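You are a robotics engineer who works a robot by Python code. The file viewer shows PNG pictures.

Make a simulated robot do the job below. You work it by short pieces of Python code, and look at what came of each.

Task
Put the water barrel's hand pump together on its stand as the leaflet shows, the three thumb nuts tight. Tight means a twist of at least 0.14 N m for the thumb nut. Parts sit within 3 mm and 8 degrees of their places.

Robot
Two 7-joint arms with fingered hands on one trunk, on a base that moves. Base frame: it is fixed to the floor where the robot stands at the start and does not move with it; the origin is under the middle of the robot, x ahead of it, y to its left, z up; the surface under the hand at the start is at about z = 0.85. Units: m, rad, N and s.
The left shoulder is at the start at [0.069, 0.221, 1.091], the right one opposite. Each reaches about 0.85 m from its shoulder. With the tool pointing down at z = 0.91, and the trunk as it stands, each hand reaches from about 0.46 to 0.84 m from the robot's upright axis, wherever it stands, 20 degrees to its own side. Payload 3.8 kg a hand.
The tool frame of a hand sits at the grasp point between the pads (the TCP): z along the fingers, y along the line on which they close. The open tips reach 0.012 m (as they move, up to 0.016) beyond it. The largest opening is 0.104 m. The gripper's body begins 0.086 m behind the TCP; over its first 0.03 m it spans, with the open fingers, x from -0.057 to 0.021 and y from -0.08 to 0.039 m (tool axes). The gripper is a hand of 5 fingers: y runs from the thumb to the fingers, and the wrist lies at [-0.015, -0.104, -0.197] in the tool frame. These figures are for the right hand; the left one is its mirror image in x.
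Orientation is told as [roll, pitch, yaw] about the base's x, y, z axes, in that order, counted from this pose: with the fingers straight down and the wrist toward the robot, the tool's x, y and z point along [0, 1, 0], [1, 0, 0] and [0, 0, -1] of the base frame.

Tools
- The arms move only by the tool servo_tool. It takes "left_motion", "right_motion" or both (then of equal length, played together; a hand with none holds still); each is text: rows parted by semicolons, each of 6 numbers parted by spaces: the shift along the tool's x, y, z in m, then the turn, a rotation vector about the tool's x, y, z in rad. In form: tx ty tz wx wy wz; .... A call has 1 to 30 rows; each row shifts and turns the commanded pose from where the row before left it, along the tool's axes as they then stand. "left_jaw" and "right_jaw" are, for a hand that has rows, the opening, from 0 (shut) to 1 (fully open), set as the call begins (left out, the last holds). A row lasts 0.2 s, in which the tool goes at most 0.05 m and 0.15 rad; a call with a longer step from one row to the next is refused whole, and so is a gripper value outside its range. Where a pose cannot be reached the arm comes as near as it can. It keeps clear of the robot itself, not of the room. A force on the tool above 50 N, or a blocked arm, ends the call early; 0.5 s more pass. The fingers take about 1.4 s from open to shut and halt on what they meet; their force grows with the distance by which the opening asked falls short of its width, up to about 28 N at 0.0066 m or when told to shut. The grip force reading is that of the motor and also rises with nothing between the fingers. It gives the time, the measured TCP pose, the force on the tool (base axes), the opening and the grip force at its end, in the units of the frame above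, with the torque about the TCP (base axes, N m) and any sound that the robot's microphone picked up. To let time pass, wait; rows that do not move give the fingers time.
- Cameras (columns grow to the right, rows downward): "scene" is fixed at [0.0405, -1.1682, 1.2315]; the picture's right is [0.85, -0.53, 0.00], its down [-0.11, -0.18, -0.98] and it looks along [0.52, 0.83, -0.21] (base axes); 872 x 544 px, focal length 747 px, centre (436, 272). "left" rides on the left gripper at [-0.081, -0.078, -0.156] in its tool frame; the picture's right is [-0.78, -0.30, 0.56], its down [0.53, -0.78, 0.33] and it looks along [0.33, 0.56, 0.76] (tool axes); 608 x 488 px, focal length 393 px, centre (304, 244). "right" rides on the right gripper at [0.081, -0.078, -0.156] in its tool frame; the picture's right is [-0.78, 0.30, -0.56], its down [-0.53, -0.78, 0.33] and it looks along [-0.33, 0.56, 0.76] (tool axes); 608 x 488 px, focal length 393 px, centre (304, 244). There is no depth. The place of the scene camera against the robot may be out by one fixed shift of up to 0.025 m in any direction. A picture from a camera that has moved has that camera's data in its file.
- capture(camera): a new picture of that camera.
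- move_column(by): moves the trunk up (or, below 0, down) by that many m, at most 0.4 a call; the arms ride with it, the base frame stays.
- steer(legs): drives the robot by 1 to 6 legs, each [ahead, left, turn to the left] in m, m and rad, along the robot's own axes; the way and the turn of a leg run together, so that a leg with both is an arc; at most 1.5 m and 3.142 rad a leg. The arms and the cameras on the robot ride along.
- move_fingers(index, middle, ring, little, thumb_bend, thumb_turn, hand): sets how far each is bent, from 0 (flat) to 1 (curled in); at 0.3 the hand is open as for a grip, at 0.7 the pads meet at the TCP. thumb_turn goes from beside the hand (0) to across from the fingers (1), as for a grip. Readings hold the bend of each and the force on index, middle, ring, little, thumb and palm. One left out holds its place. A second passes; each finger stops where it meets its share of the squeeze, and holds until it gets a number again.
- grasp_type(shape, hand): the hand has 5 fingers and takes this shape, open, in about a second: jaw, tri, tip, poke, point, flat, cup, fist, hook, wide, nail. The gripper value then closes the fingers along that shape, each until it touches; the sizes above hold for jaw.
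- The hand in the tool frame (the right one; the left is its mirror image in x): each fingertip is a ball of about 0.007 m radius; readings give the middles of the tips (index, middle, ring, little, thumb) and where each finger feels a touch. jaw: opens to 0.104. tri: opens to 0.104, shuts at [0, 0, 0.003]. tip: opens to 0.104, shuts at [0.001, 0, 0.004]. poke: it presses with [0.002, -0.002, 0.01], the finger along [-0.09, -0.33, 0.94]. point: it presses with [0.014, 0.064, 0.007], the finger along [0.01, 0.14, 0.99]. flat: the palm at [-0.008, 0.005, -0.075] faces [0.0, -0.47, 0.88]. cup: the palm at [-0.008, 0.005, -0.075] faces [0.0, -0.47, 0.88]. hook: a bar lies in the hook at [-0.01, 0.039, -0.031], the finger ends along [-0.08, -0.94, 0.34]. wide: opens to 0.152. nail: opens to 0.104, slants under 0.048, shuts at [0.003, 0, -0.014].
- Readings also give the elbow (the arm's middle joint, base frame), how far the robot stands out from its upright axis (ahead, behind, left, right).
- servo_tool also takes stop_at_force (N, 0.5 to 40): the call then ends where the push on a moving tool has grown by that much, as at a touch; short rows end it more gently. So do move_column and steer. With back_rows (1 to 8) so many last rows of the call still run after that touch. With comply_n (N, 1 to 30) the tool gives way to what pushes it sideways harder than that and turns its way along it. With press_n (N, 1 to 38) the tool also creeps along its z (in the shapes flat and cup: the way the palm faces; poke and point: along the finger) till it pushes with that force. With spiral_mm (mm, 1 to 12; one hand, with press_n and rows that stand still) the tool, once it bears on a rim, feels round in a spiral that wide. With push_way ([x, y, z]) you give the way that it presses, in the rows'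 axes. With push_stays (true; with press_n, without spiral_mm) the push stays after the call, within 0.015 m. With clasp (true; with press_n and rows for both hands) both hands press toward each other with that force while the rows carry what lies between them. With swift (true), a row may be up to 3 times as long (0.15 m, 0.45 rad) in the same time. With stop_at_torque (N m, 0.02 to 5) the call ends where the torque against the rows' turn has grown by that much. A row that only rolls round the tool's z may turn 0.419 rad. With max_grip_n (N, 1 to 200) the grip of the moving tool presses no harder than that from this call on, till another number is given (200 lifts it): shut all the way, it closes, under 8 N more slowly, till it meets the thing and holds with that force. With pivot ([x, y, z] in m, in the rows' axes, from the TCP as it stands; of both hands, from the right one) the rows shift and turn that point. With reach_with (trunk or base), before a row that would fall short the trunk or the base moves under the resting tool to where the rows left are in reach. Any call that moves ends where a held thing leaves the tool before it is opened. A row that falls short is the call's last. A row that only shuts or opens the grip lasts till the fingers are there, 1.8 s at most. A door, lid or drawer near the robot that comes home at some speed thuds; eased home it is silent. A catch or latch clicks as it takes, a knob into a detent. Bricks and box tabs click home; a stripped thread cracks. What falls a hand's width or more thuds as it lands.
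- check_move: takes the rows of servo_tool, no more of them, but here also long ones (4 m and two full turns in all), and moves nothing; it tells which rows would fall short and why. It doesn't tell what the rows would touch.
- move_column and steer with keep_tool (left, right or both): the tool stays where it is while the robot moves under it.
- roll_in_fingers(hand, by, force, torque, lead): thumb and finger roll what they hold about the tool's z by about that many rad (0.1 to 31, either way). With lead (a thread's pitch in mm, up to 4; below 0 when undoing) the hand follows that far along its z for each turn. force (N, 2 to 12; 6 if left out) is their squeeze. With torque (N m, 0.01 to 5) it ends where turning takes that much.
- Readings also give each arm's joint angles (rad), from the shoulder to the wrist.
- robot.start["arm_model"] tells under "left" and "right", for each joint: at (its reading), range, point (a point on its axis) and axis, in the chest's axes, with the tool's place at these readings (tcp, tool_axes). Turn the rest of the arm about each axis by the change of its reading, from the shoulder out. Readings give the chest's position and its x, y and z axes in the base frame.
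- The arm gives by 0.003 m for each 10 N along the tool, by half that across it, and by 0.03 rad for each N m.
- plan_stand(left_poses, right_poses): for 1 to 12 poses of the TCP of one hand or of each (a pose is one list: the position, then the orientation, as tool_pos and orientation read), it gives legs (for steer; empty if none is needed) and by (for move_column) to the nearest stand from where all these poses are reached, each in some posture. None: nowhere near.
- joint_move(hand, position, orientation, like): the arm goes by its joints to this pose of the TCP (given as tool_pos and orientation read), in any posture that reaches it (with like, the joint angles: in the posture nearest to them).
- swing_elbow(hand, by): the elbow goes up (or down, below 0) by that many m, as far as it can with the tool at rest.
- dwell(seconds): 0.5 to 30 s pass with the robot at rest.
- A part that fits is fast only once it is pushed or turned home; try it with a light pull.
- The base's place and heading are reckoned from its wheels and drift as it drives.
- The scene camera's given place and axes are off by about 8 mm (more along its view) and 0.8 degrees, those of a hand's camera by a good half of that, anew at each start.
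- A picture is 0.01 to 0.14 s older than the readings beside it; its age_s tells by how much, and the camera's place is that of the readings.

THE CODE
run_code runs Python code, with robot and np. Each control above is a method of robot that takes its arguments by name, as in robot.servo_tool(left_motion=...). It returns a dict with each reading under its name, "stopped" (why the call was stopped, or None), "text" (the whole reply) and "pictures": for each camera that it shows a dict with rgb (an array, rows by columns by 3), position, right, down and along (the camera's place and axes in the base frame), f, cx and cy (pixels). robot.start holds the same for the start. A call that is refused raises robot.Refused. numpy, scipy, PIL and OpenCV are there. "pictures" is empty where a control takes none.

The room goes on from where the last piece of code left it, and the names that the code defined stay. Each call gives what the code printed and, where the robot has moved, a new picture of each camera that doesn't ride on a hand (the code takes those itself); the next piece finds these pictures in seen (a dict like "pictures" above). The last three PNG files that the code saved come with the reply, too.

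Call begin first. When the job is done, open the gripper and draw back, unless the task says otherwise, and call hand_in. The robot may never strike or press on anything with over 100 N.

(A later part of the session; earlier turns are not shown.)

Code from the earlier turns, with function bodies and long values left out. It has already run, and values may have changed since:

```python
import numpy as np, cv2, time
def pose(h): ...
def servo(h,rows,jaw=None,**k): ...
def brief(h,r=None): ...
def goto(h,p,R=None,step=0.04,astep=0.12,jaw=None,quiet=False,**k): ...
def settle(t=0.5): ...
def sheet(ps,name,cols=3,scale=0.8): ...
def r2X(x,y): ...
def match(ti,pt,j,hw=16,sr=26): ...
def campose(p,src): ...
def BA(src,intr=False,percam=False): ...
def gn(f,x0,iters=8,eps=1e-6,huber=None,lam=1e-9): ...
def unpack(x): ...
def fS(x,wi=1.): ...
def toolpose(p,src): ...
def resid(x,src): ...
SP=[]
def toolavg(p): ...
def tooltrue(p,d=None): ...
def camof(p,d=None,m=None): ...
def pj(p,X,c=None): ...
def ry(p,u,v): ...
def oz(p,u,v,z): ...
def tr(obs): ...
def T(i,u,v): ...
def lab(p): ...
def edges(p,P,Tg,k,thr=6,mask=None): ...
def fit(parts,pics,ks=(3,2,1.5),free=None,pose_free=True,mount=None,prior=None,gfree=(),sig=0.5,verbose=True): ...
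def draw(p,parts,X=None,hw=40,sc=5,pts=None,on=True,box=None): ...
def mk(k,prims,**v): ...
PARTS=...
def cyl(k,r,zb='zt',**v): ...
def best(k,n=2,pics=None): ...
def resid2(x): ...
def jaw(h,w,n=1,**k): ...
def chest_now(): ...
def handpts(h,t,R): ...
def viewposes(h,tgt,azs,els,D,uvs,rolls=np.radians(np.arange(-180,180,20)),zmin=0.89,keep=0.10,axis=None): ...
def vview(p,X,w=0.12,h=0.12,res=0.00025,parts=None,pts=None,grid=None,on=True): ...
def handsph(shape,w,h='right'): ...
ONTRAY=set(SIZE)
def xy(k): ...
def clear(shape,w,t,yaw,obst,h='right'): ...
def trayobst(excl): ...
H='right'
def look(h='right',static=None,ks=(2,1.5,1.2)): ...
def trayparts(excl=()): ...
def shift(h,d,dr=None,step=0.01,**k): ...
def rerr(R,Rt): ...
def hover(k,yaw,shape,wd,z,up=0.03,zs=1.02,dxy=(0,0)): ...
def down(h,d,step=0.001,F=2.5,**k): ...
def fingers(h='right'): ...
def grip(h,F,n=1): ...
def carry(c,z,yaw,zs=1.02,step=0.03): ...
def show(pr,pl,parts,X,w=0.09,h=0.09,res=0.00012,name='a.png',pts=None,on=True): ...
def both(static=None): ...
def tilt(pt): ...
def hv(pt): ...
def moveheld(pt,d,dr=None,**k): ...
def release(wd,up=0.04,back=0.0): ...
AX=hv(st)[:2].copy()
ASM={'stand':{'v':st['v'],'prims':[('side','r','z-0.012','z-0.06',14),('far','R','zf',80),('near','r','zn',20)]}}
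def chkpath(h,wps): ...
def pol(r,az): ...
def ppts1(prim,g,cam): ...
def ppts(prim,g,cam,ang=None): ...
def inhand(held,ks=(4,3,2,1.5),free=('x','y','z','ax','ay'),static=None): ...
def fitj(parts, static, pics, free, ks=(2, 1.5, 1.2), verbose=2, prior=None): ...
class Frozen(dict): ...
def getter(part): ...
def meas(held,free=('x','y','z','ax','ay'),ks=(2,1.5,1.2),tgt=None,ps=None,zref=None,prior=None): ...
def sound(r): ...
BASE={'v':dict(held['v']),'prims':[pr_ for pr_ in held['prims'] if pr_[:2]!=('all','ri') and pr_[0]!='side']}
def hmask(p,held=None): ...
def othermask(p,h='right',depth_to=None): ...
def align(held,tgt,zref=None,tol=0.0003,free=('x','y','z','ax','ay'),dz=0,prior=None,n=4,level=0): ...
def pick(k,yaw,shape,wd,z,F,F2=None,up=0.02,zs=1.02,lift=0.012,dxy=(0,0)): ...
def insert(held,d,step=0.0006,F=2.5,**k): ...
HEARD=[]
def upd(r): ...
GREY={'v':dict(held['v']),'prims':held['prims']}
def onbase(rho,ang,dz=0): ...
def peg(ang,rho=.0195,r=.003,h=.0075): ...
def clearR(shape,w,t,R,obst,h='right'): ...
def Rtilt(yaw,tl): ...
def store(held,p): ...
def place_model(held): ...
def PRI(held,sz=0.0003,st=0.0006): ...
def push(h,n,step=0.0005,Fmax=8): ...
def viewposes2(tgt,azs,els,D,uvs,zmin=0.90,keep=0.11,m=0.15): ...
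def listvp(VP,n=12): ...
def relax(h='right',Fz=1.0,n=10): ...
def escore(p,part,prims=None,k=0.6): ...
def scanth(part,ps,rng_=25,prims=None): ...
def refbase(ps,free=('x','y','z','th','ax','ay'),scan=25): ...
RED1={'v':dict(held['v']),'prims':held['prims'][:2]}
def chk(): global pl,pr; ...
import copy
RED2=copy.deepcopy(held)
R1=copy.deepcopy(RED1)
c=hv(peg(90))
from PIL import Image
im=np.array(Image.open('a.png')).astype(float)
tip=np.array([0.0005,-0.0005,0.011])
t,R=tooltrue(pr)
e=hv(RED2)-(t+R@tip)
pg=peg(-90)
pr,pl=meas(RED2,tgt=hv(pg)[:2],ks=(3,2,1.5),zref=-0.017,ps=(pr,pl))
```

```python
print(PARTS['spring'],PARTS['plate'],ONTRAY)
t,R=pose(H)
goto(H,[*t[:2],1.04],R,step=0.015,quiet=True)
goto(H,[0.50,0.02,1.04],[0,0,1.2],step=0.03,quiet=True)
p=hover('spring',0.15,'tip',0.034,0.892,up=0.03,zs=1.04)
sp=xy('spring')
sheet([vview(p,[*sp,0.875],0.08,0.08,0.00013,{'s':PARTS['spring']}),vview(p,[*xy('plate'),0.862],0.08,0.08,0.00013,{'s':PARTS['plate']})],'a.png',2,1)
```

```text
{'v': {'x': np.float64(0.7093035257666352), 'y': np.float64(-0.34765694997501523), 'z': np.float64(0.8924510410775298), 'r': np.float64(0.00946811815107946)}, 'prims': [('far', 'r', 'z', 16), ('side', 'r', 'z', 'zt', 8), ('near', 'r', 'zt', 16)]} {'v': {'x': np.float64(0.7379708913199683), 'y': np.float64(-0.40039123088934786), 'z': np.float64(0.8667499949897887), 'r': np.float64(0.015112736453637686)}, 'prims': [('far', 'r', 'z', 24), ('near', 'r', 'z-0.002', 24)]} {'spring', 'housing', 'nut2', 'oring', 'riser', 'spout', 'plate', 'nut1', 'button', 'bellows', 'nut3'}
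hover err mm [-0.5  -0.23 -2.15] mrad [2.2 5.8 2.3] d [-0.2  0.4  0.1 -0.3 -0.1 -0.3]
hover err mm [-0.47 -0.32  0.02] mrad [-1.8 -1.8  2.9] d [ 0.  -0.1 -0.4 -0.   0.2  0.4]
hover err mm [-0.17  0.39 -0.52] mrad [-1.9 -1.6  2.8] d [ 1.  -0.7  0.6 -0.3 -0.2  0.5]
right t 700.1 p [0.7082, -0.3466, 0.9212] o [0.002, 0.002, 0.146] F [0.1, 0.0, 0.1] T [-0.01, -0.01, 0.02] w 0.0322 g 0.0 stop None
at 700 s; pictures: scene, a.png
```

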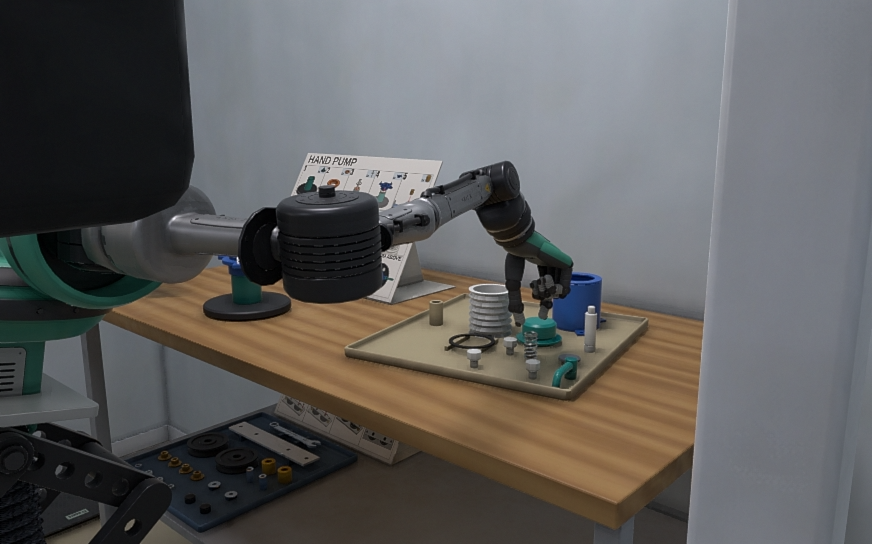

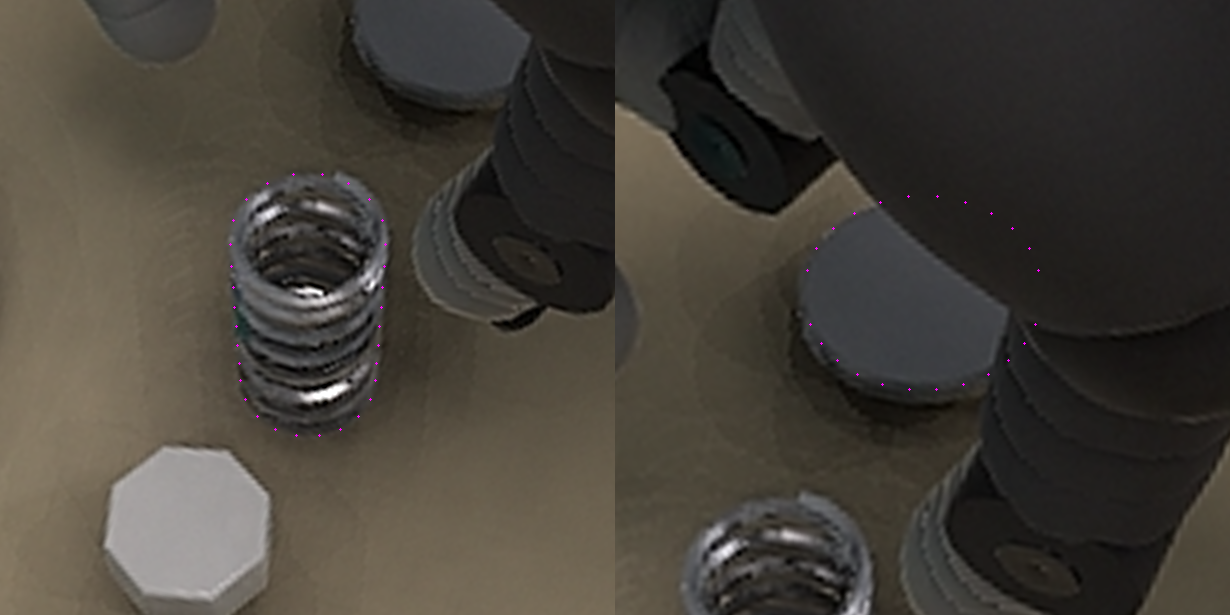

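```python
ok=pick('spring',0.15,'tip',0.034,0.8905,4,up=0.02,zs=0.91,lift=0.012)
held={'v':dict(x=sp[0],y=sp[1],z=0.8925+0.012,ax=0,ay=0,r=0.0095,L=0.037),'prims':[('far','r','z',16),('side','r','z-0.001','z-L',14),('near','r','z-L',16)]}
p=inhand(held,static=trayparts())
sheet([vview(p,hv(held)-[0,0,.02],0.08,0.08,0.00013,{'s':held})],'a.png',1,1)
```

```text
hover err mm [ 0.14  0.21 -0.12] mrad [-2.4 -2.3 -6.2] d [-0.9 -0.3 -0.3 -0.8  0.3  0.1]
right t 701.9 p [0.71, -0.3482, 0.9102] o [0.003, 0.001, 0.155] F [-0.3, -0.3, -1.1] T [0.0, -0.01, 0.02] w 0.0322 g 0.1 stop None
at grasp err [ 0.58 -0.15 -0.57]
right t 707.1 p [0.7081, -0.3486, 0.8902] o [0.003, 0.001, 0.155] F [-0.7, 0.1, -0.2] T [0.0, 0.0, 0.0] w 0.0122 g 4.0 stop None
   tips [[0.2, 14.8, 3.2], [-8.3, -3.1, -54.9], [-0.1, -14.8, 3.3]] ff [4.9, 0.0, 0.0, 0.0, 4.8, 0.1] [('right_touch', [[0.0001, 0.0091, 0.0042], None, None, None, [0.0003, -0.0091, 0.0039]])]
   tips [[0.2, 14.8, 3.2], [-8.3, -3.1, -54.9], [-0.1, -14.8, 3.3]] ff [4.7, 0.1, 0.0, 0.0, 4.8, 0.1] [('right_touch', [[0.0004, 0.0092, 0.0041], None, None, None, [-0.0006, -0.0092, 0.0035]])]
in hand mm [-2.7  2.4  3.8] tilt [-0.   1.5] th 0.0
at 709 s; pictures: scene, a.png
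```

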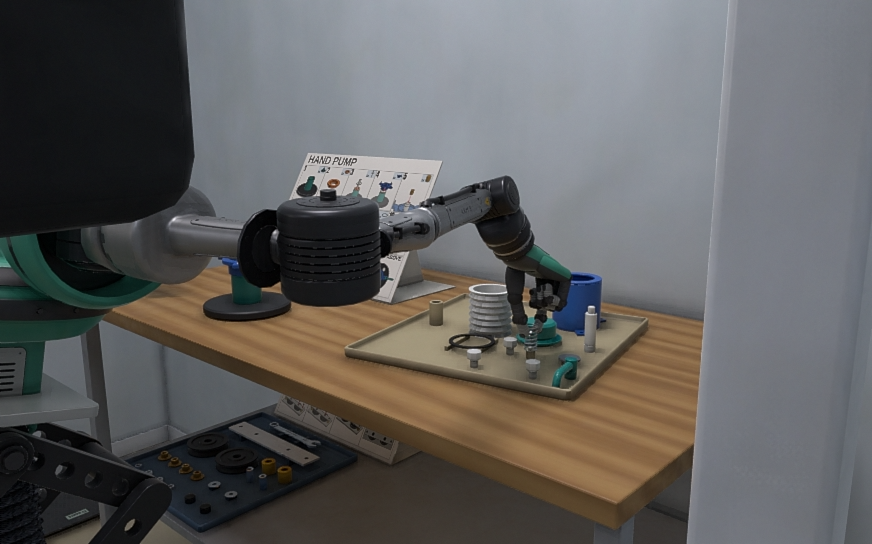

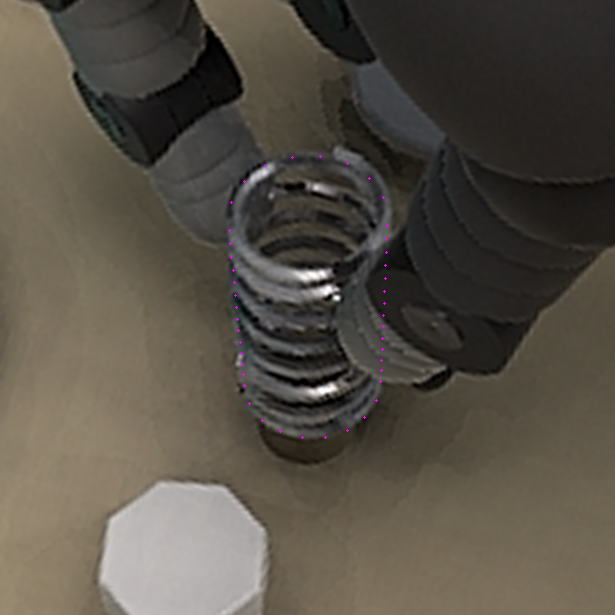

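```python
r=down(H,-0.03,0.003,None);settle();brief(H);fingers()
p=look(H,trayparts())
t,R=tooltrue(p)
held['loc']=np.array([0,0,-0.002]);c=t+R@held['loc'];held['v'].update(x=c[0],y=c[1],z=c[2],ax=0,ay=0)
sheet([vview(p,hv(held)-[0,0,.03],0.09,0.11,0.00015,{'s':held})],'a.png',1,1)
```

```text
right t 712.3 p [0.7081, -0.3475, 0.933] o [0.003, 0.001, 0.155] F [0.0, 0.3, 0.8] T [-0.02, -0.02, -0.02] w 0.0128 g 3.8 stop None
   tips [[0.2, 14.8, 3.2], [-8.3, -3.1, -54.9], [0.8, -14.2, 3.7]] ff [4.7, 0.0, 0.0, 0.0, 4.6, 0.0] [('right_touch', [[0.0013, 0.0095, 0.004], None, None, None, [0.0005, -0.0088, 0.0032]])]
at 712 s; pictures: scene, a.png
```

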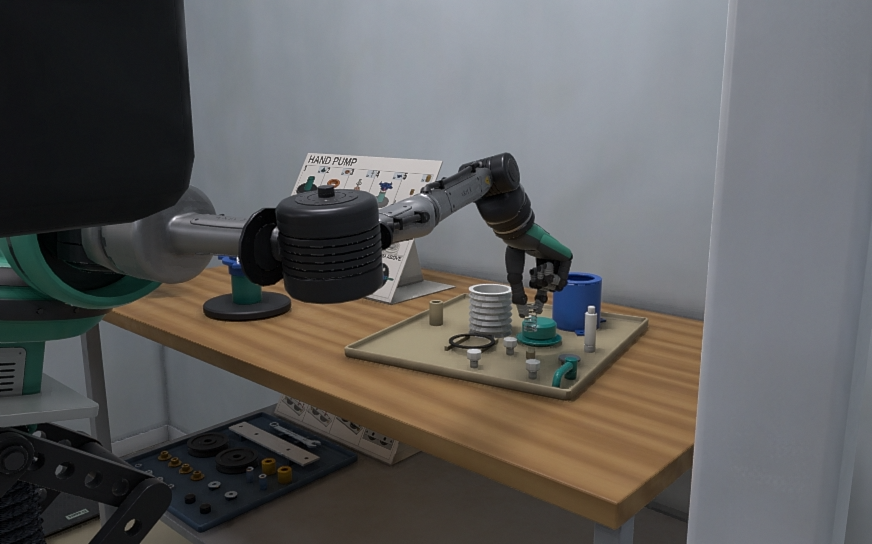

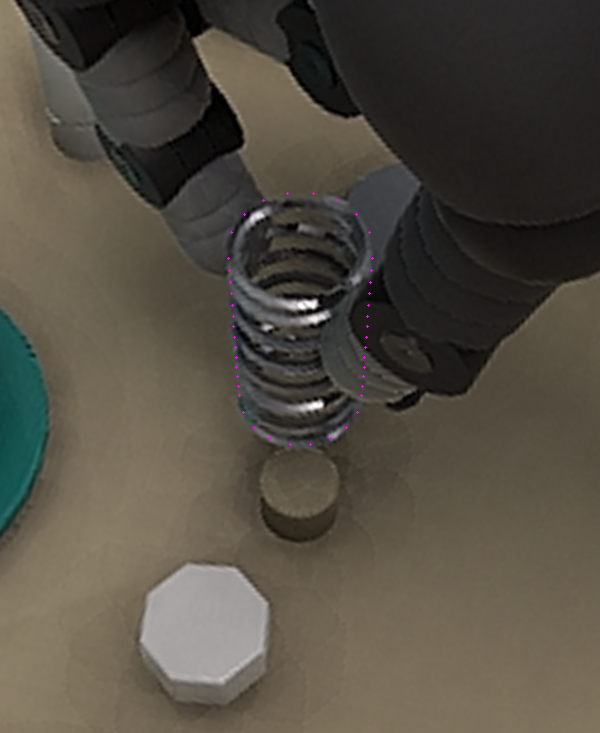

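```python
held.pop('axl',None)
GREY['v']['x']+=0
r=carry(hv(BASE)[:2],1.034,1.15,zs=1.06)
place_model(held)
pr,pl=both();refbase((pr,pl))
fitj({'g':GREY},ASM,[pr,pl],('x','y','z'))
TC=hv(GREY)[:2];print('grey',hv(GREY),(TC-hv(BASE)[:2])*1000)
pr,pl=meas(held,tgt=TC,zref=-0.037,ks=(3,2,1.5),ps=(pr,pl))
show(pr,pl,{'h':held,'g':GREY},np.array([*AX[:2],1.0]),w=0.08,h=0.1,res=0.00014)
```

```text
right t 721.4 p [0.4445, 0.1585, 1.0346] o [0.0, 0.002, 1.148] F [0.0, 0.7, -0.9] T [-0.02, 0.02, -0.05] w 0.0117 g 4.2 stop None
b x=442.7(0.1) y=158.1(0.1) z=948.4(0.2) th=-53.0(0.1) ax=-0.2(0.1) ay=0.1(0.1) | n 275 med 0.32
   base off [0.34 0.44] z 0.9484 th -60.71 tilt [-0.22  0.09]
g x=442.9(0.1) y=158.5(0.1) z=979.5(0.2) | n 89 med 0.48
grey [0.4429 0.1585 0.9795] [0.2006 0.4497]
h x=443.8(0.2) y=157.9(0.2) z=1037.1(0.2) ax=0.9(0.3) ay=-1.1(0.4) | n 56 med 0.31
   tilt deg [ 1.  -1.3] off mm [1.7  0.07] in hand [ 0.2 -0.6 -1.5] d [0.1 0.5 0.4] [-0.6  0.5 -0.4]
at 721 s; pictures: scene, a.png
```

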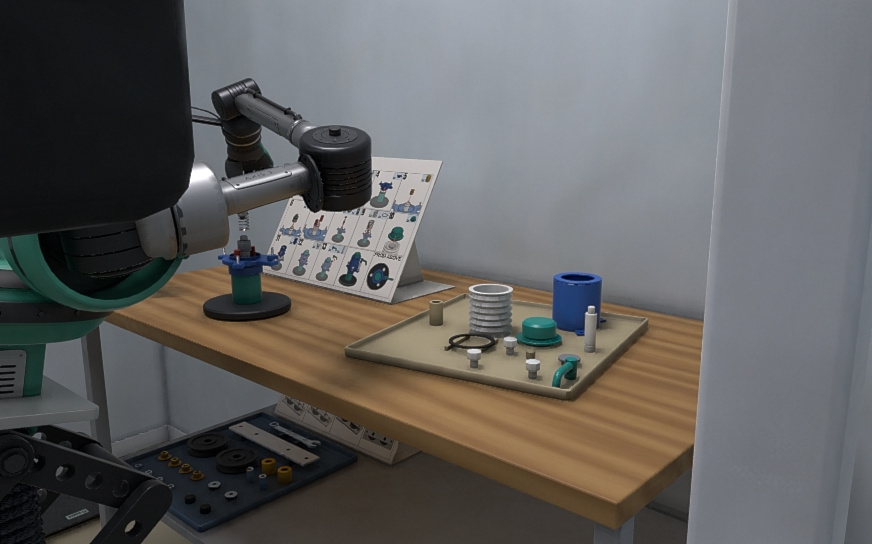

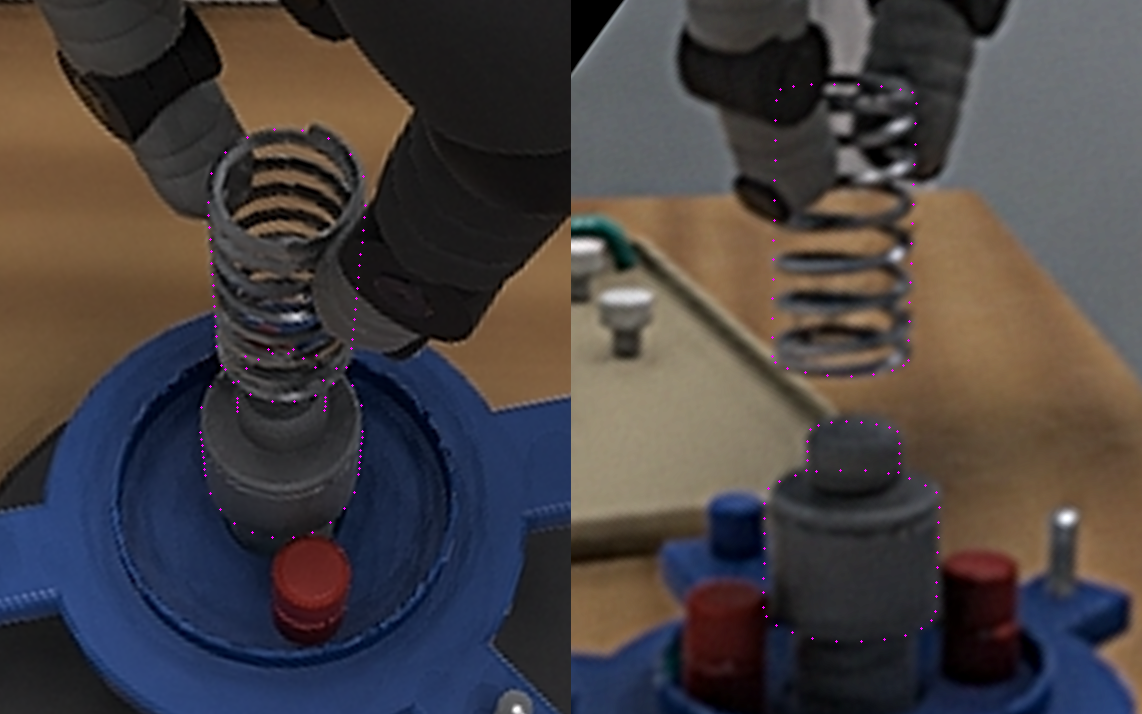

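```python
pr,pl=align(held,TC,zref=-0.037,dz=-0.007,level=0.8)
print(hv(held))
w=insert(held,0.017,step=0.0008,F=2.0)
pr,pl=meas(held,tgt=TC,zref=-0.037,ks=(3,2,1.5));print(hv(held))
show(pr,pl,{'h':held,'g':GREY},np.array([*AX[:2],0.995]),w=0.08,h=0.1,res=0.00014)
```

```text
h x=441.3(0.2) y=157.6(0.2) z=1030.2(0.2) ax=1.0(0.3) ay=-1.1(0.4) | n 57 med 0.37
   tilt deg [ 1.12 -1.23] off mm [-0.82 -0.2 ] in hand [ 0.6 -1.1 -1.9] d [-0.4  0.2  0.6] [-0.6  0.4 -0.4]
h x=442.4(0.2) y=157.2(0.2) z=1030.0(0.2) ax=0.8(0.3) ay=-0.9(0.4) | n 57 med 0.28
   tilt deg [ 0.93 -1.03] off mm [ 0.11 -0.67] in hand [ 0.5 -0.9 -1.7] d [-0.2  0.2  0.2] [-0.6  0.5 -0.4]
h x=442.2(0.2) y=158.1(0.2) z=1030.0(0.2) ax=1.0(0.3) ay=-0.9(0.4) | n 57 med 0.33
   tilt deg [ 1.13 -1.06] off mm [-0.07  0.28] in hand [ 0.4 -0.9 -1.6] d [-0.   0.3  0.4] [-0.7  0.5 -0.4]
[0.4422 0.1581 1.03  ]
right t 729.3 p [0.4424, 0.1591, 1.0172] o [0.01, 0.016, 1.151] F [0.0, -0.4, 2.1] T [0.0, 0.0, 0.01] w 0.0117 g 3.8 stop None
   tips [[0.2, 14.8, 3.2], [-8.3, -3.1, -54.9], [0.5, -14.8, 2.8]] ff [4.8, 0.1, 0.1, 0.0, 5.3, 0.0] [('right_touch', [[0.0014, 0.0091, 0.0041], None, None, None, [0.0002, -0.0088, 0.0028]])]
went 10.5 mm [] stopped
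h x=441.9(0.2) y=158.6(0.2) z=1019.1(0.1) ax=0.7(0.3) ay=-1.5(0.4) | n 54 med 0.26
   tilt deg [ 0.82 -1.7 ] off mm [0.04 0.62] in hand [ 0.5 -0.9 -2. ] d [ 0.6  0.3 -0. ] [-0.7  0.5 -0.6]
[0.4419 0.1586 1.0191]
at 729 s; pictures: scene, a.png
```

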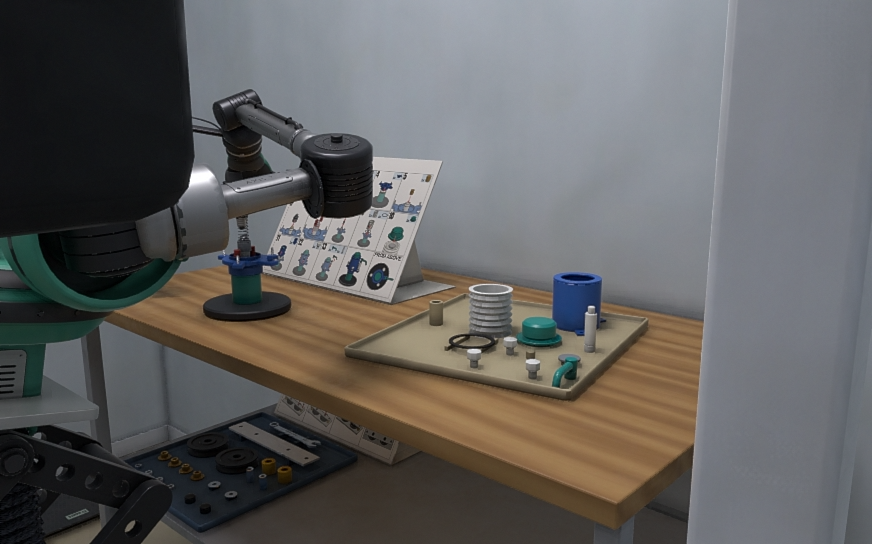

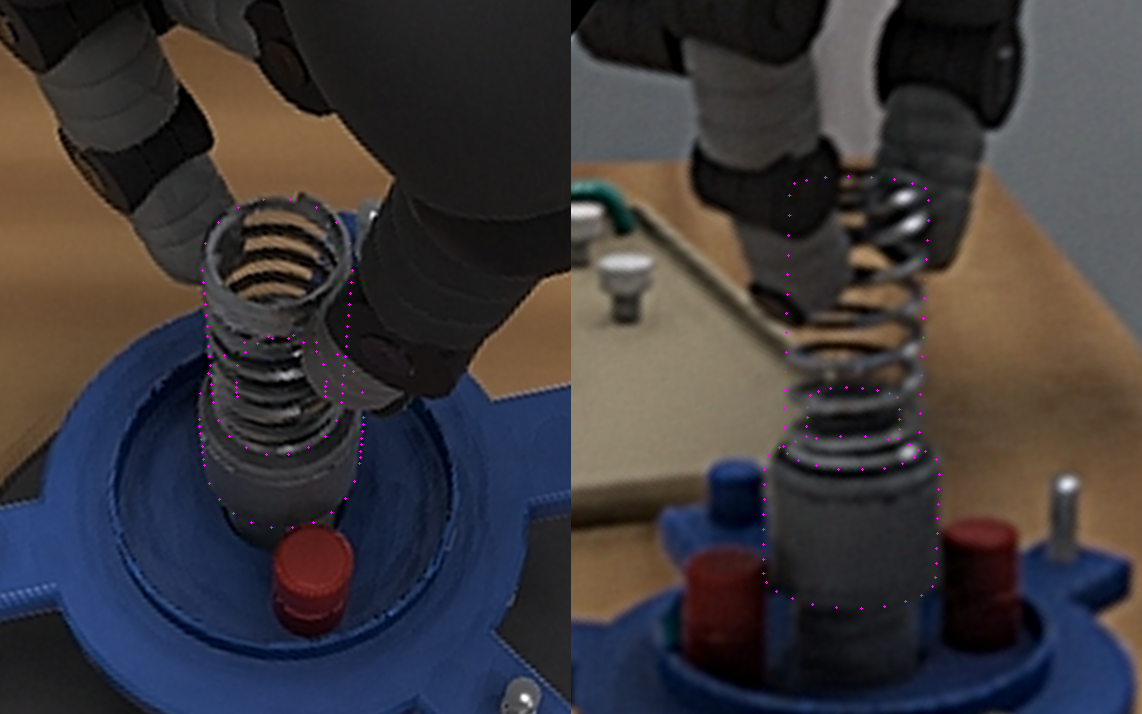

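```python
push(H,5,0.0008,4.5);fingers()
held['v']['z']-=0.001
pr,pl=meas(held,tgt=TC,zref=-0.037,ks=(3,2,1.5));print(hv(held))
show(pr,pl,{'h':held,'g':GREY},np.array([*AX[:2],0.995]),w=0.06,h=0.07,res=0.0001,on=False)
```

```text
p [0.4424, 0.1591, 1.0169] F [0.02, -0.79, 2.51] 
  p [0.4424, 0.1591, 1.0169] F [0.26, -0.58, 3.02] 
  p [0.4421, 0.1588, 1.0153] F [0.26, -0.71, 4.39] 
  p [0.4421, 0.1588, 1.0152] F [-0.2, -0.68, 4.87] 
   tips [[0.2, 14.8, 3.2], [-8.3, -3.1, -54.9], [0.5, -14.8, 2.8]] ff [5.3, 0.0, 0.0, 0.0, 5.7, 0.0] [('right_touch', [[0.0008, 0.0086, 0.0035], None, None, None, [-0.0002, -0.0094, 0.0034]])]
h x=441.4(0.2) y=158.4(0.2) z=1019.1(0.2) ax=1.2(0.3) ay=-2.1(0.4) | n 52 med 0.20
   tilt deg [ 1.34 -2.4 ] off mm [0.05 0.79] in hand [ 0.9 -1.3 -3.1] d [0.3 0.5 0.4] [-0.8  0.4 -0.5]
[0.4414 0.1584 1.0191]
at 733 s; pictures: scene, a.png
```

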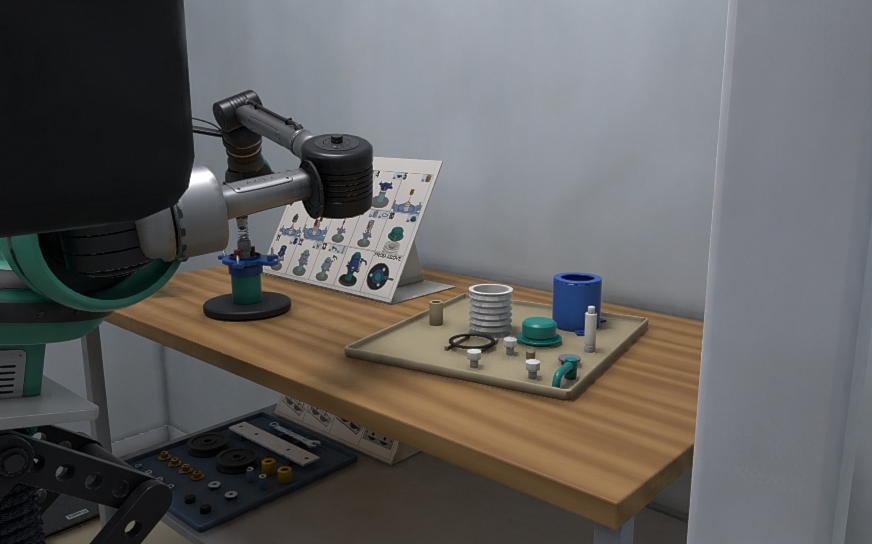

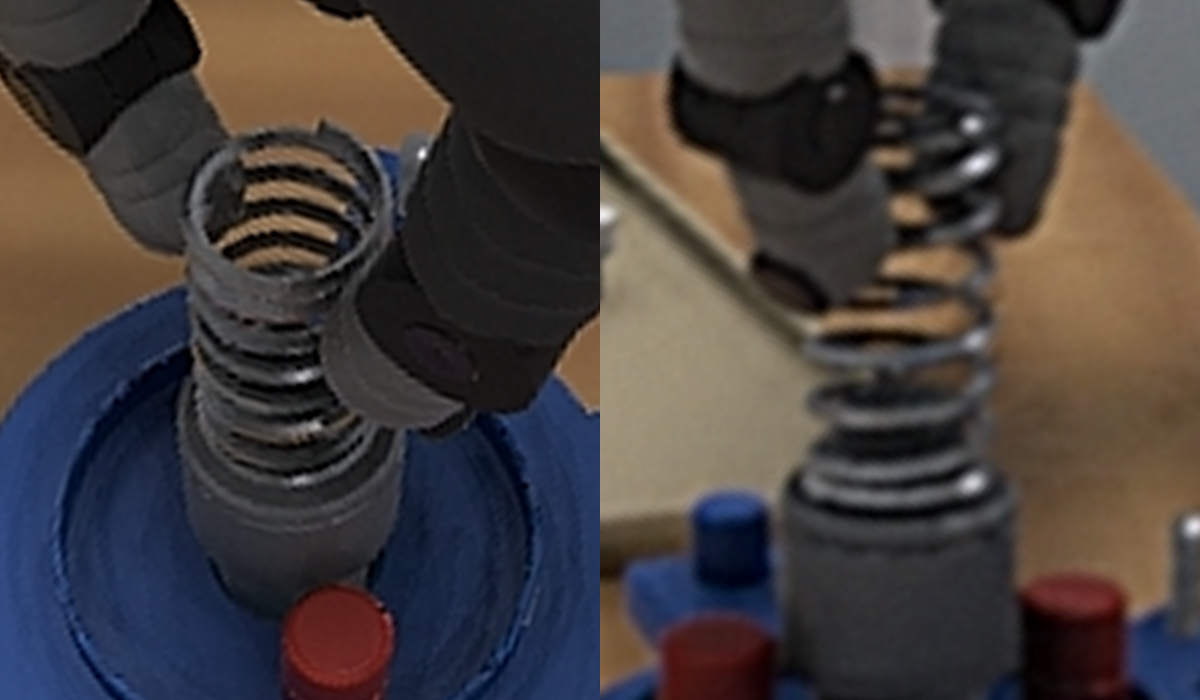

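```python
relax(Fz=2.0)
grip(H,9)
pr,pl=meas(held,tgt=TC,zref=-0.037,ks=(3,2,1.5));e=hv(held)[:2]-TC;print(e*1000)
nH=len(HEARD)
for i in range(11):
    t,R=pose(H);d=np.r_[-e*0.4,-0.001]
    r=servo(H,[np.r_[R.T@d,0,0,0]]+[np.zeros(6)]*3);F=r[H+'_mean force'];print(r[H+'_tool_pos'],F)
    pr,pl=meas(held,tgt=TC,zref=-0.037,ks=(3,2,1.5));e=hv(held)[:2]-TC
    if len(HEARD)>nH or F[2]>10.5 or held['loc'][2]<-0.008 or np.linalg.norm(e)>0.003: break
fingers()
show(pr,pl,{'h':held,'g':GREY},np.array([*AX[:2],0.995]),w=0.06,h=0.07,res=0.0001,on=False)
```

```text
relaxed [-0.11, -0.18, 1.09]
right t 736.8 p [0.4439, 0.1585, 1.0168] o [0.011, 0.017, 1.151] F [0.0, 0.0, 0.4] T [0.01, 0.01, -0.02] w 0.0122 g 8.8 stop None
   tips [[0.2, 14.8, 3.2], [-8.4, -1.4, -58.2], [0.1, -14.0, 3.3]] ff [9.0, 0.1, 0.0, 0.0, 9.2, 0.1] [('right_touch', [[0.0001, 0.0088, 0.0044], None, None, None, [0.0006, -0.008, 0.0036]])]
h x=441.5(0.3) y=158.7(0.2) z=1019.3(0.2) ax=0.8(0.3) ay=-2.5(0.5) | n 54 med 0.36
   tilt deg [ 0.88 -2.88] off mm [0.43 0.72] in hand [ 1.2 -1.1 -2.4] d [-0.8  0.4 -0.2] [-0.6  0.4 -0.6]
[-1.4259  0.1562]
[0.4431, 0.1587, 1.0173] [-0.48, -0.1, 2.34]
h x=442.9(0.2) y=158.9(0.2) z=1019.3(0.1) ax=0.5(0.3) ay=-0.6(0.4) | n 54 med 0.31
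   tilt deg [ 0.52 -0.74] off mm [0.48 0.76] in hand [ 0.6 -0.2 -2.6] d [ 0.3  0.  -0.3] [-0.8  0.4 -0.6]
[0.443, 0.1587, 1.0172] [-0.34, 0.01, 3.28]
h x=442.9(0.2) y=158.9(0.2) z=1019.3(0.1) ax=0.5(0.3) ay=-0.7(0.4) | n 54 med 0.28
   tilt deg [ 0.61 -0.79] off mm [0.5  0.78] in hand [ 0.5 -0.3 -2.7] d [ 0.3  0.1 -0.3] [-0.7  0.5 -0.6]
[0.4427, 0.1587, 1.0169] [-0.32, -0.5, 4.46]
h x=442.7(0.2) y=158.9(0.2) z=1019.2(0.1) ax=0.6(0.3) ay=-1.2(0.4) | n 54 med 0.28
   tilt deg [ 0.74 -1.36] off mm [0.62 0.82] in hand [ 0.5 -0.3 -2.8] d [ 0.3  0.  -0.2] [-0.9  0.2 -0.3]
[0.4425, 0.1568, 1.0144] [-1.03, -0.41, 5.99]
h x=442.2(0.2) y=158.3(0.2) z=1019.1(0.1) ax=2.2(0.4) ay=-3.4(0.4) | n 48 med 0.32
   tilt deg [ 2.56 -3.9 ] off mm [1.76 1.4 ] in hand [ 1.1 -0.9 -3.5] d [0.1 1.2 0.7] [-0.6  0.  -0.2]
[0.4422, 0.1569, 1.0143] [-0.53, -0.25, 6.91]
h x=441.9(0.2) y=158.4(0.2) z=1019.2(0.1) ax=1.9(0.3) ay=-3.5(0.4) | n 52 med 0.28
   tilt deg [ 2.13 -4.04] off mm [1.55 1.28] in hand [ 1.1 -0.7 -3.6] d [0.1 1.1 0.7] [-0.7  0.1 -0.1]
[0.4424, 0.1566, 1.014] [-0.93, -0.11, 7.78]
h x=442.0(0.2) y=158.1(0.2) z=1019.1(0.2) ax=2.4(0.3) ay=-3.5(0.4) | n 48 med 0.38
   tilt deg [ 2.81 -3.97] off mm [1.63 1.39] in hand [ 1.  -0.8 -3.8] d [-0.1  1.1  0.3] [-0.7  0.1 -0.1]
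[0.4425, 0.1589, 1.0158] [-1.46, -0.89, 9.03]
h x=442.7(0.2) y=158.5(0.2) z=1019.0(0.2) ax=2.3(0.3) ay=-3.1(0.4) | n 51 med 0.42
   tilt deg [ 2.58 -3.53] off mm [2.02 1.61] in hand [ 0.7 -0.6 -4. ] d [ 0.2  0.3 -0.3] [-0.9  0.1 -0.3]
[0.444, 0.1585, 1.0137] [-1.49, -0.76, 9.26]
h x=442.4(0.3) y=158.6(0.2) z=1019.2(0.2) ax=2.0(0.3) ay=-3.4(0.4) | n 51 med 0.40
   tilt deg [ 2.34 -3.91] off mm [2.05 1.61] in hand [ 1.2 -0.8 -5.1] d [0.3 0.8 0.4] [-0.8  0.1 -0.1]
[0.4448, 0.1584, 1.0131] [-1.44, -0.84, 9.52]
h x=442.8(0.2) y=158.7(0.2) z=1019.1(0.1) ax=2.2(0.4) ay=-3.0(0.4) | n 52 med 0.29
   tilt deg [ 2.49 -3.44] off mm [2.11 1.76] in hand [ 1.1 -0.7 -6. ] d [-0.5  0.3  0.2] [-0.8  0.1 -0.2]
[0.4441, 0.1589, 1.0119] [-1.62, -0.57, 9.21]
h x=443.0(0.2) y=158.5(0.2) z=1019.1(0.2) ax=2.3(0.3) ay=-2.9(0.4) | n 53 med 0.40
   tilt deg [ 2.69 -3.37] off mm [2.28 1.75] in hand [ 1.1 -0.8 -6.7] d [-0.3 -0.3  0.1] [-0.7  0.1 -0.2]
[0.4444, 0.1582, 1.0125] [-1.35, -0.76, 8.92]
h x=442.8(0.2) y=158.3(0.1) z=1019.1(0.1) ax=2.7(0.3) ay=-3.0(0.4) | n 51 med 0.30
   tilt deg [ 3.07 -3.49] off mm [2.14 1.76] in hand [ 1.2 -0.7 -7.3] d [-0.6  0.4 -0.5] [-0.6  0.1 -0.3]
   tips [[0.2, 14.8, 3.2], [-8.4, -1.4, -58.2], [0.1, -14.0, 3.3]] ff [9.6, 0.0, 0.1, 0.0, 11.0, 0.0] [('right_touch', [[0.0002, 0.01, 0.0039], None, None, None, [0.0001, -0.0088, 0.0032]])]
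at 747 s; pictures: scene, a.png
```

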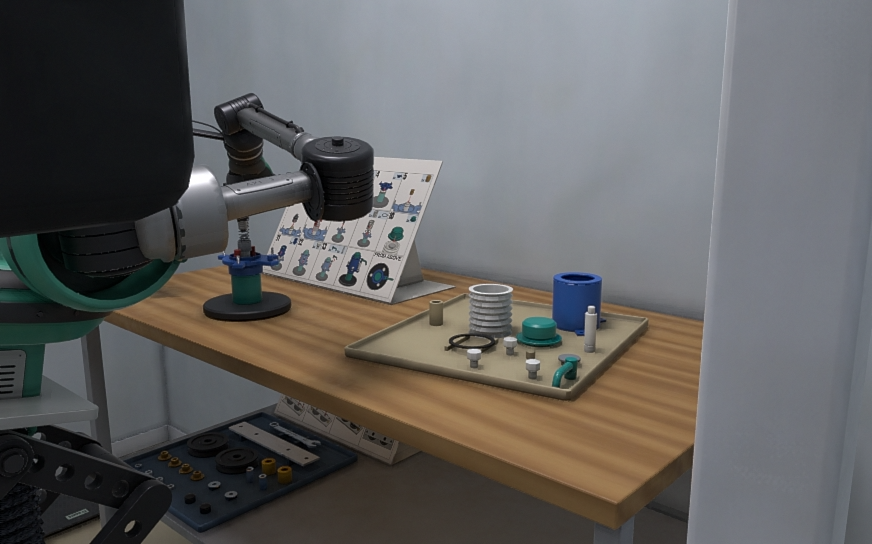

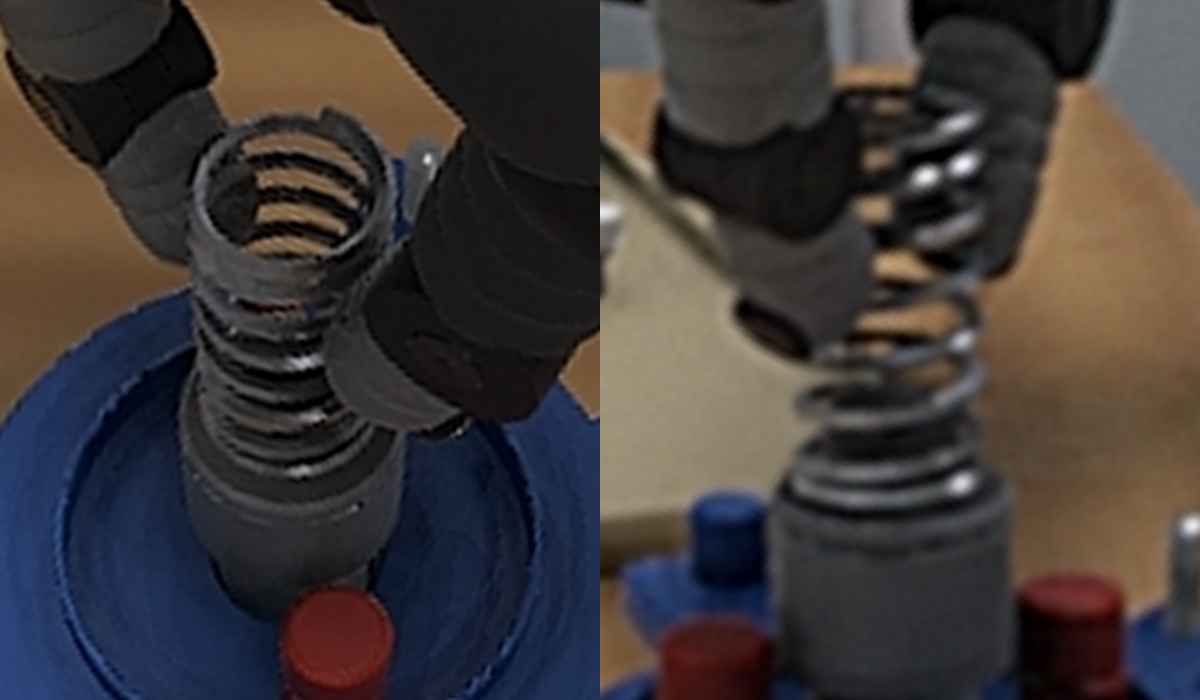

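```python
relax()
release(0.034,up=0.035)
pr,pl=both();refbase((pr,pl))
fitj({'g':GREY},ASM,[pr,pl],('x','y','z'));TC=hv(GREY)[:2]
held['v'].update(ax=0,ay=0,x=TC[0],y=TC[1])
pr,pl=meas(held,tgt=TC,zref=-0.037,ks=(3,2,1.5),ps=(pr,pl));print(hv(held),TC)
SPR=copy.deepcopy(held)
show(pr,pl,{'h':held,'g':GREY},np.array([*AX[:2],0.995]),w=0.06,h=0.07,res=0.0001,on=True)
```

```text
relaxed [-0.78, -0.06, -0.11]
   tips [[-0.6, 24.0, 3.5], [-8.3, -4.0, -48.1], [-0.4, -24.2, 2.8]] ff [0.0, 0.1, 0.1, 0.0, 0.0, 0.1] []
right t 756.7 p [0.4453, 0.1577, 1.0464] o [0.012, 0.017, 1.149] F [0.1, 0.3, -0.2] T [-0.02, 0.01, -0.01] w 0.0307 g 0.1 stop None
b x=443.1(0.1) y=157.7(0.1) z=948.2(0.2) th=-52.7(0.1) ax=-0.2(0.1) ay=0.1(0.1) | n 290 med 0.31
   base off [0.69 0.09] z 0.9482 th -60.35 tilt [-0.18  0.17]
g x=443.1(0.1) y=158.4(0.1) z=979.5(0.2) | n 83 med 0.45
h x=444.0(0.2) y=158.2(0.1) z=1019.4(0.2) ax=0.3(0.3) ay=0.3(0.4) | n 72 med 0.35
   tilt deg [0.38 0.35] off mm [0.65 0.14] in hand [ 0.9 -0.6 28.2] d [-0.2  0.7  0.4] [-0.4  0.4 -0.3]
[0.444  0.1582 1.0194] [0.4431 0.1584]
at 757 s; pictures: scene, a.png
```

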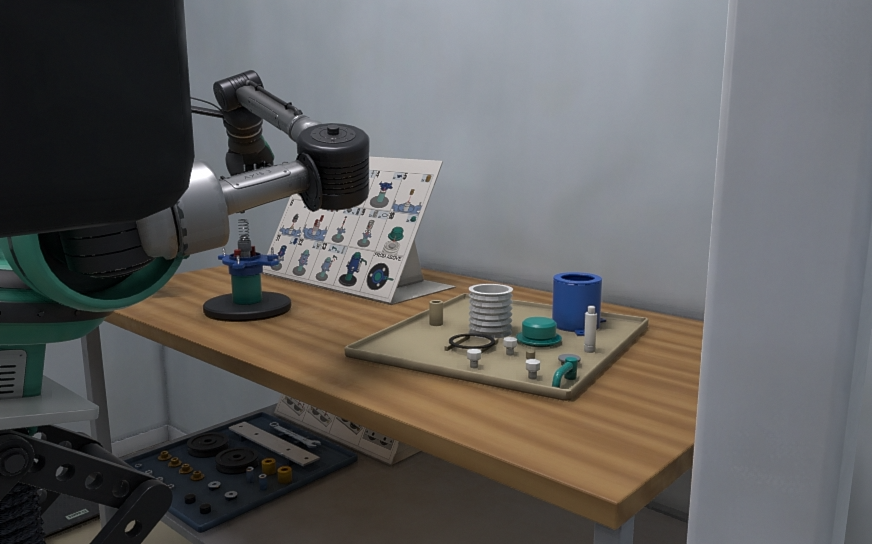

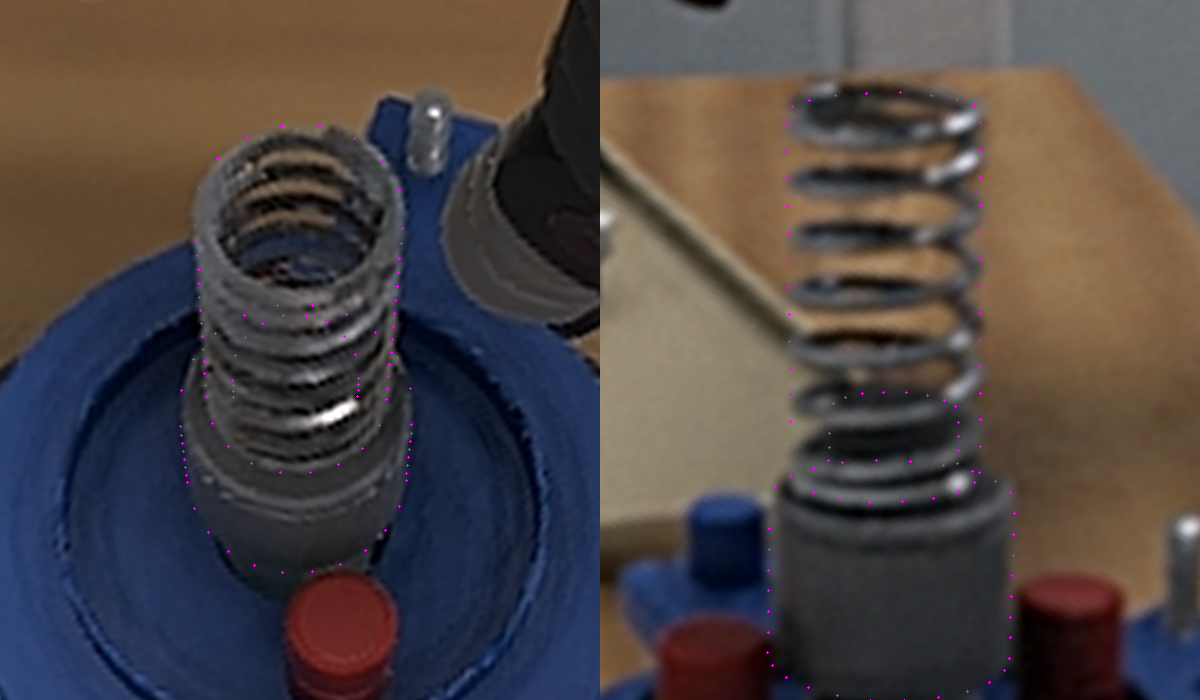

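```python
t,R=pose(H)
goto(H,[*t[:2],1.075],R,step=0.015,quiet=True)
goto(H,[0.55,-0.05,1.075],[0,0,0.6],step=0.03,quiet=True)
p=hover('plate',-0.15,'tip',0.046,0.8695,up=0.035,zs=1.04)
p1=p
PL=PARTS['plate']
fit({'h':PL},[p],ks=(4,3,2,1.5),pose_free=False,free=('x','y','r'))
print(PL)
sheet([vview(p,[*xy('plate'),0.862],0.06,0.06,0.0001,{'s':PL}),vview(seen['scene'] if False else SP[0] if isinstance(SP,(list,tuple)) else p,[*xy('plate'),0.862],0.06,0.06,0.0001,{'s':PL})],'a.png',2,1)
```

```text
hover err mm [ 0.22 -0.24  1.2 ] mrad [5.  0.2 2.4] d [ 0.7  0.5 -0.5  0.   0.1 -0. ]
right t 765.5 p [0.7366, -0.4003, 0.9034] o [-0.005, -0.001, -0.152] F [0.6, -0.7, -1.1] T [0.0, 0.02, 0.02] w 0.0418 g 0.0 stop None
h        x=737.7 y=-400.5 z=866.7 r=15.4 | n 24 med 0.32
{'v': {'x': np.float64(0.7377068144950522), 'y': np.float64(-0.400539525814761), 'z': np.float64(0.8667499949897887), 'r': np.float64(0.015381030248917172)}, 'prims': [('far', 'r', 'z', 24), ('near', 'r', 'z-0.002', 24)]}
at 765 s; pictures: scene, a.png
```

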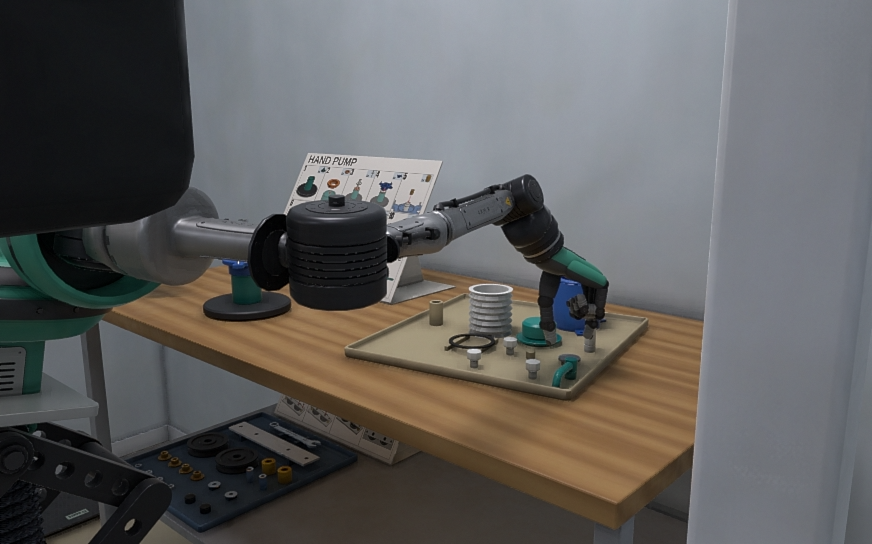

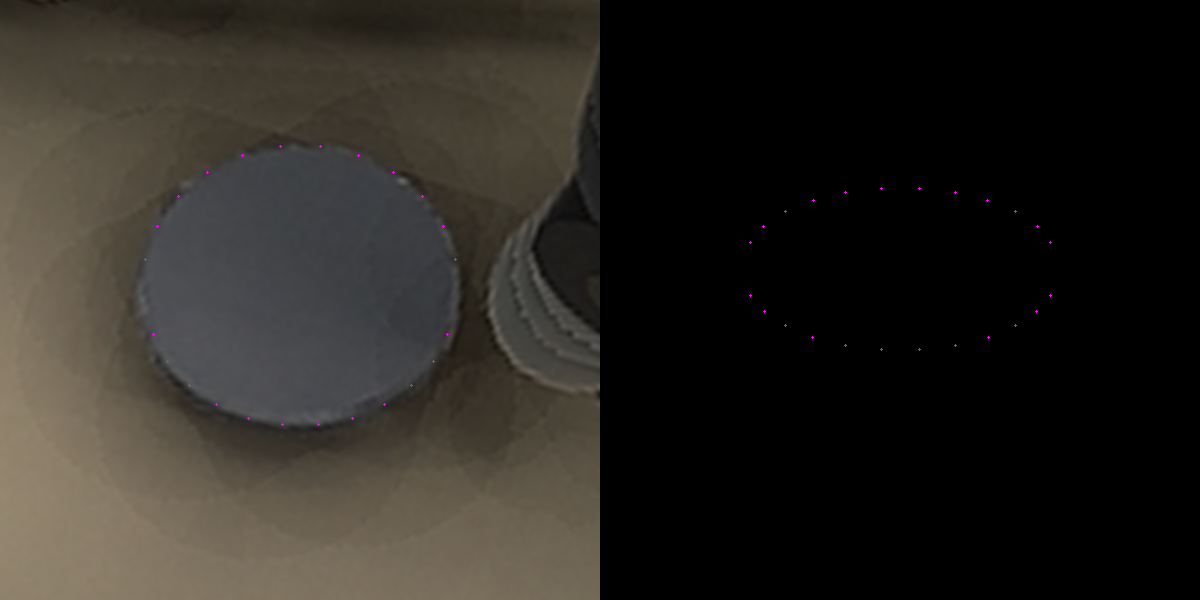

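```python
ok=pick('plate',-0.15,'tip',0.046,0.8695,3,up=0.015,zs=0.88,lift=0)
print(ok)
p=look(H,trayparts());t,R=tooltrue(p);print(t)
sheet([vview(p,[*xy('plate'),0.864],0.07,0.07,0.0001,{'s':PL})],'a.png',1,1)
```

```text
hover err mm [-1.53  0.9  -0.39] mrad [-7.5 -4.4  2.8] d [ 0.5  0.8 -0.8 -0.3  0.2  0.5]
hover err mm [ 0.21 -0.24  0.22] mrad [ 4.7 -0.7 -5.5] d [ 0.1 -0.1 -0.  -0.2  0.   0.6]
right t 768.2 p [0.737, -0.3994, 0.8843] o [-0.005, 0.001, -0.145] F [0.5, -0.1, 0.1] T [-0.04, 0.05, 0.01] w 0.0418 g 0.0 stop None
at grasp err [ 0.58 -0.44 -0.21]
right t 772.4 p [0.7366, -0.3992, 0.8689] o [-0.005, 0.001, -0.145] F [0.1, -0.2, 0.3] T [-0.02, 0.0, 0.01] w 0.0253 g 2.7 stop None
   tips [[-0.7, 22.1, 4.4], [-9.2, -5.0, -53.5], [-0.2, -21.2, 3.1]] ff [4.1, 0.1, 0.0, 0.0, 4.2, 0.0] [('right_touch', [[-0.0006, 0.0159, 0.0038], None, None, None, [0.0, -0.0144, 0.0034]])]
True
[ 0.7368 -0.4001  0.8699]
at 772 s; pictures: scene, a.png
```

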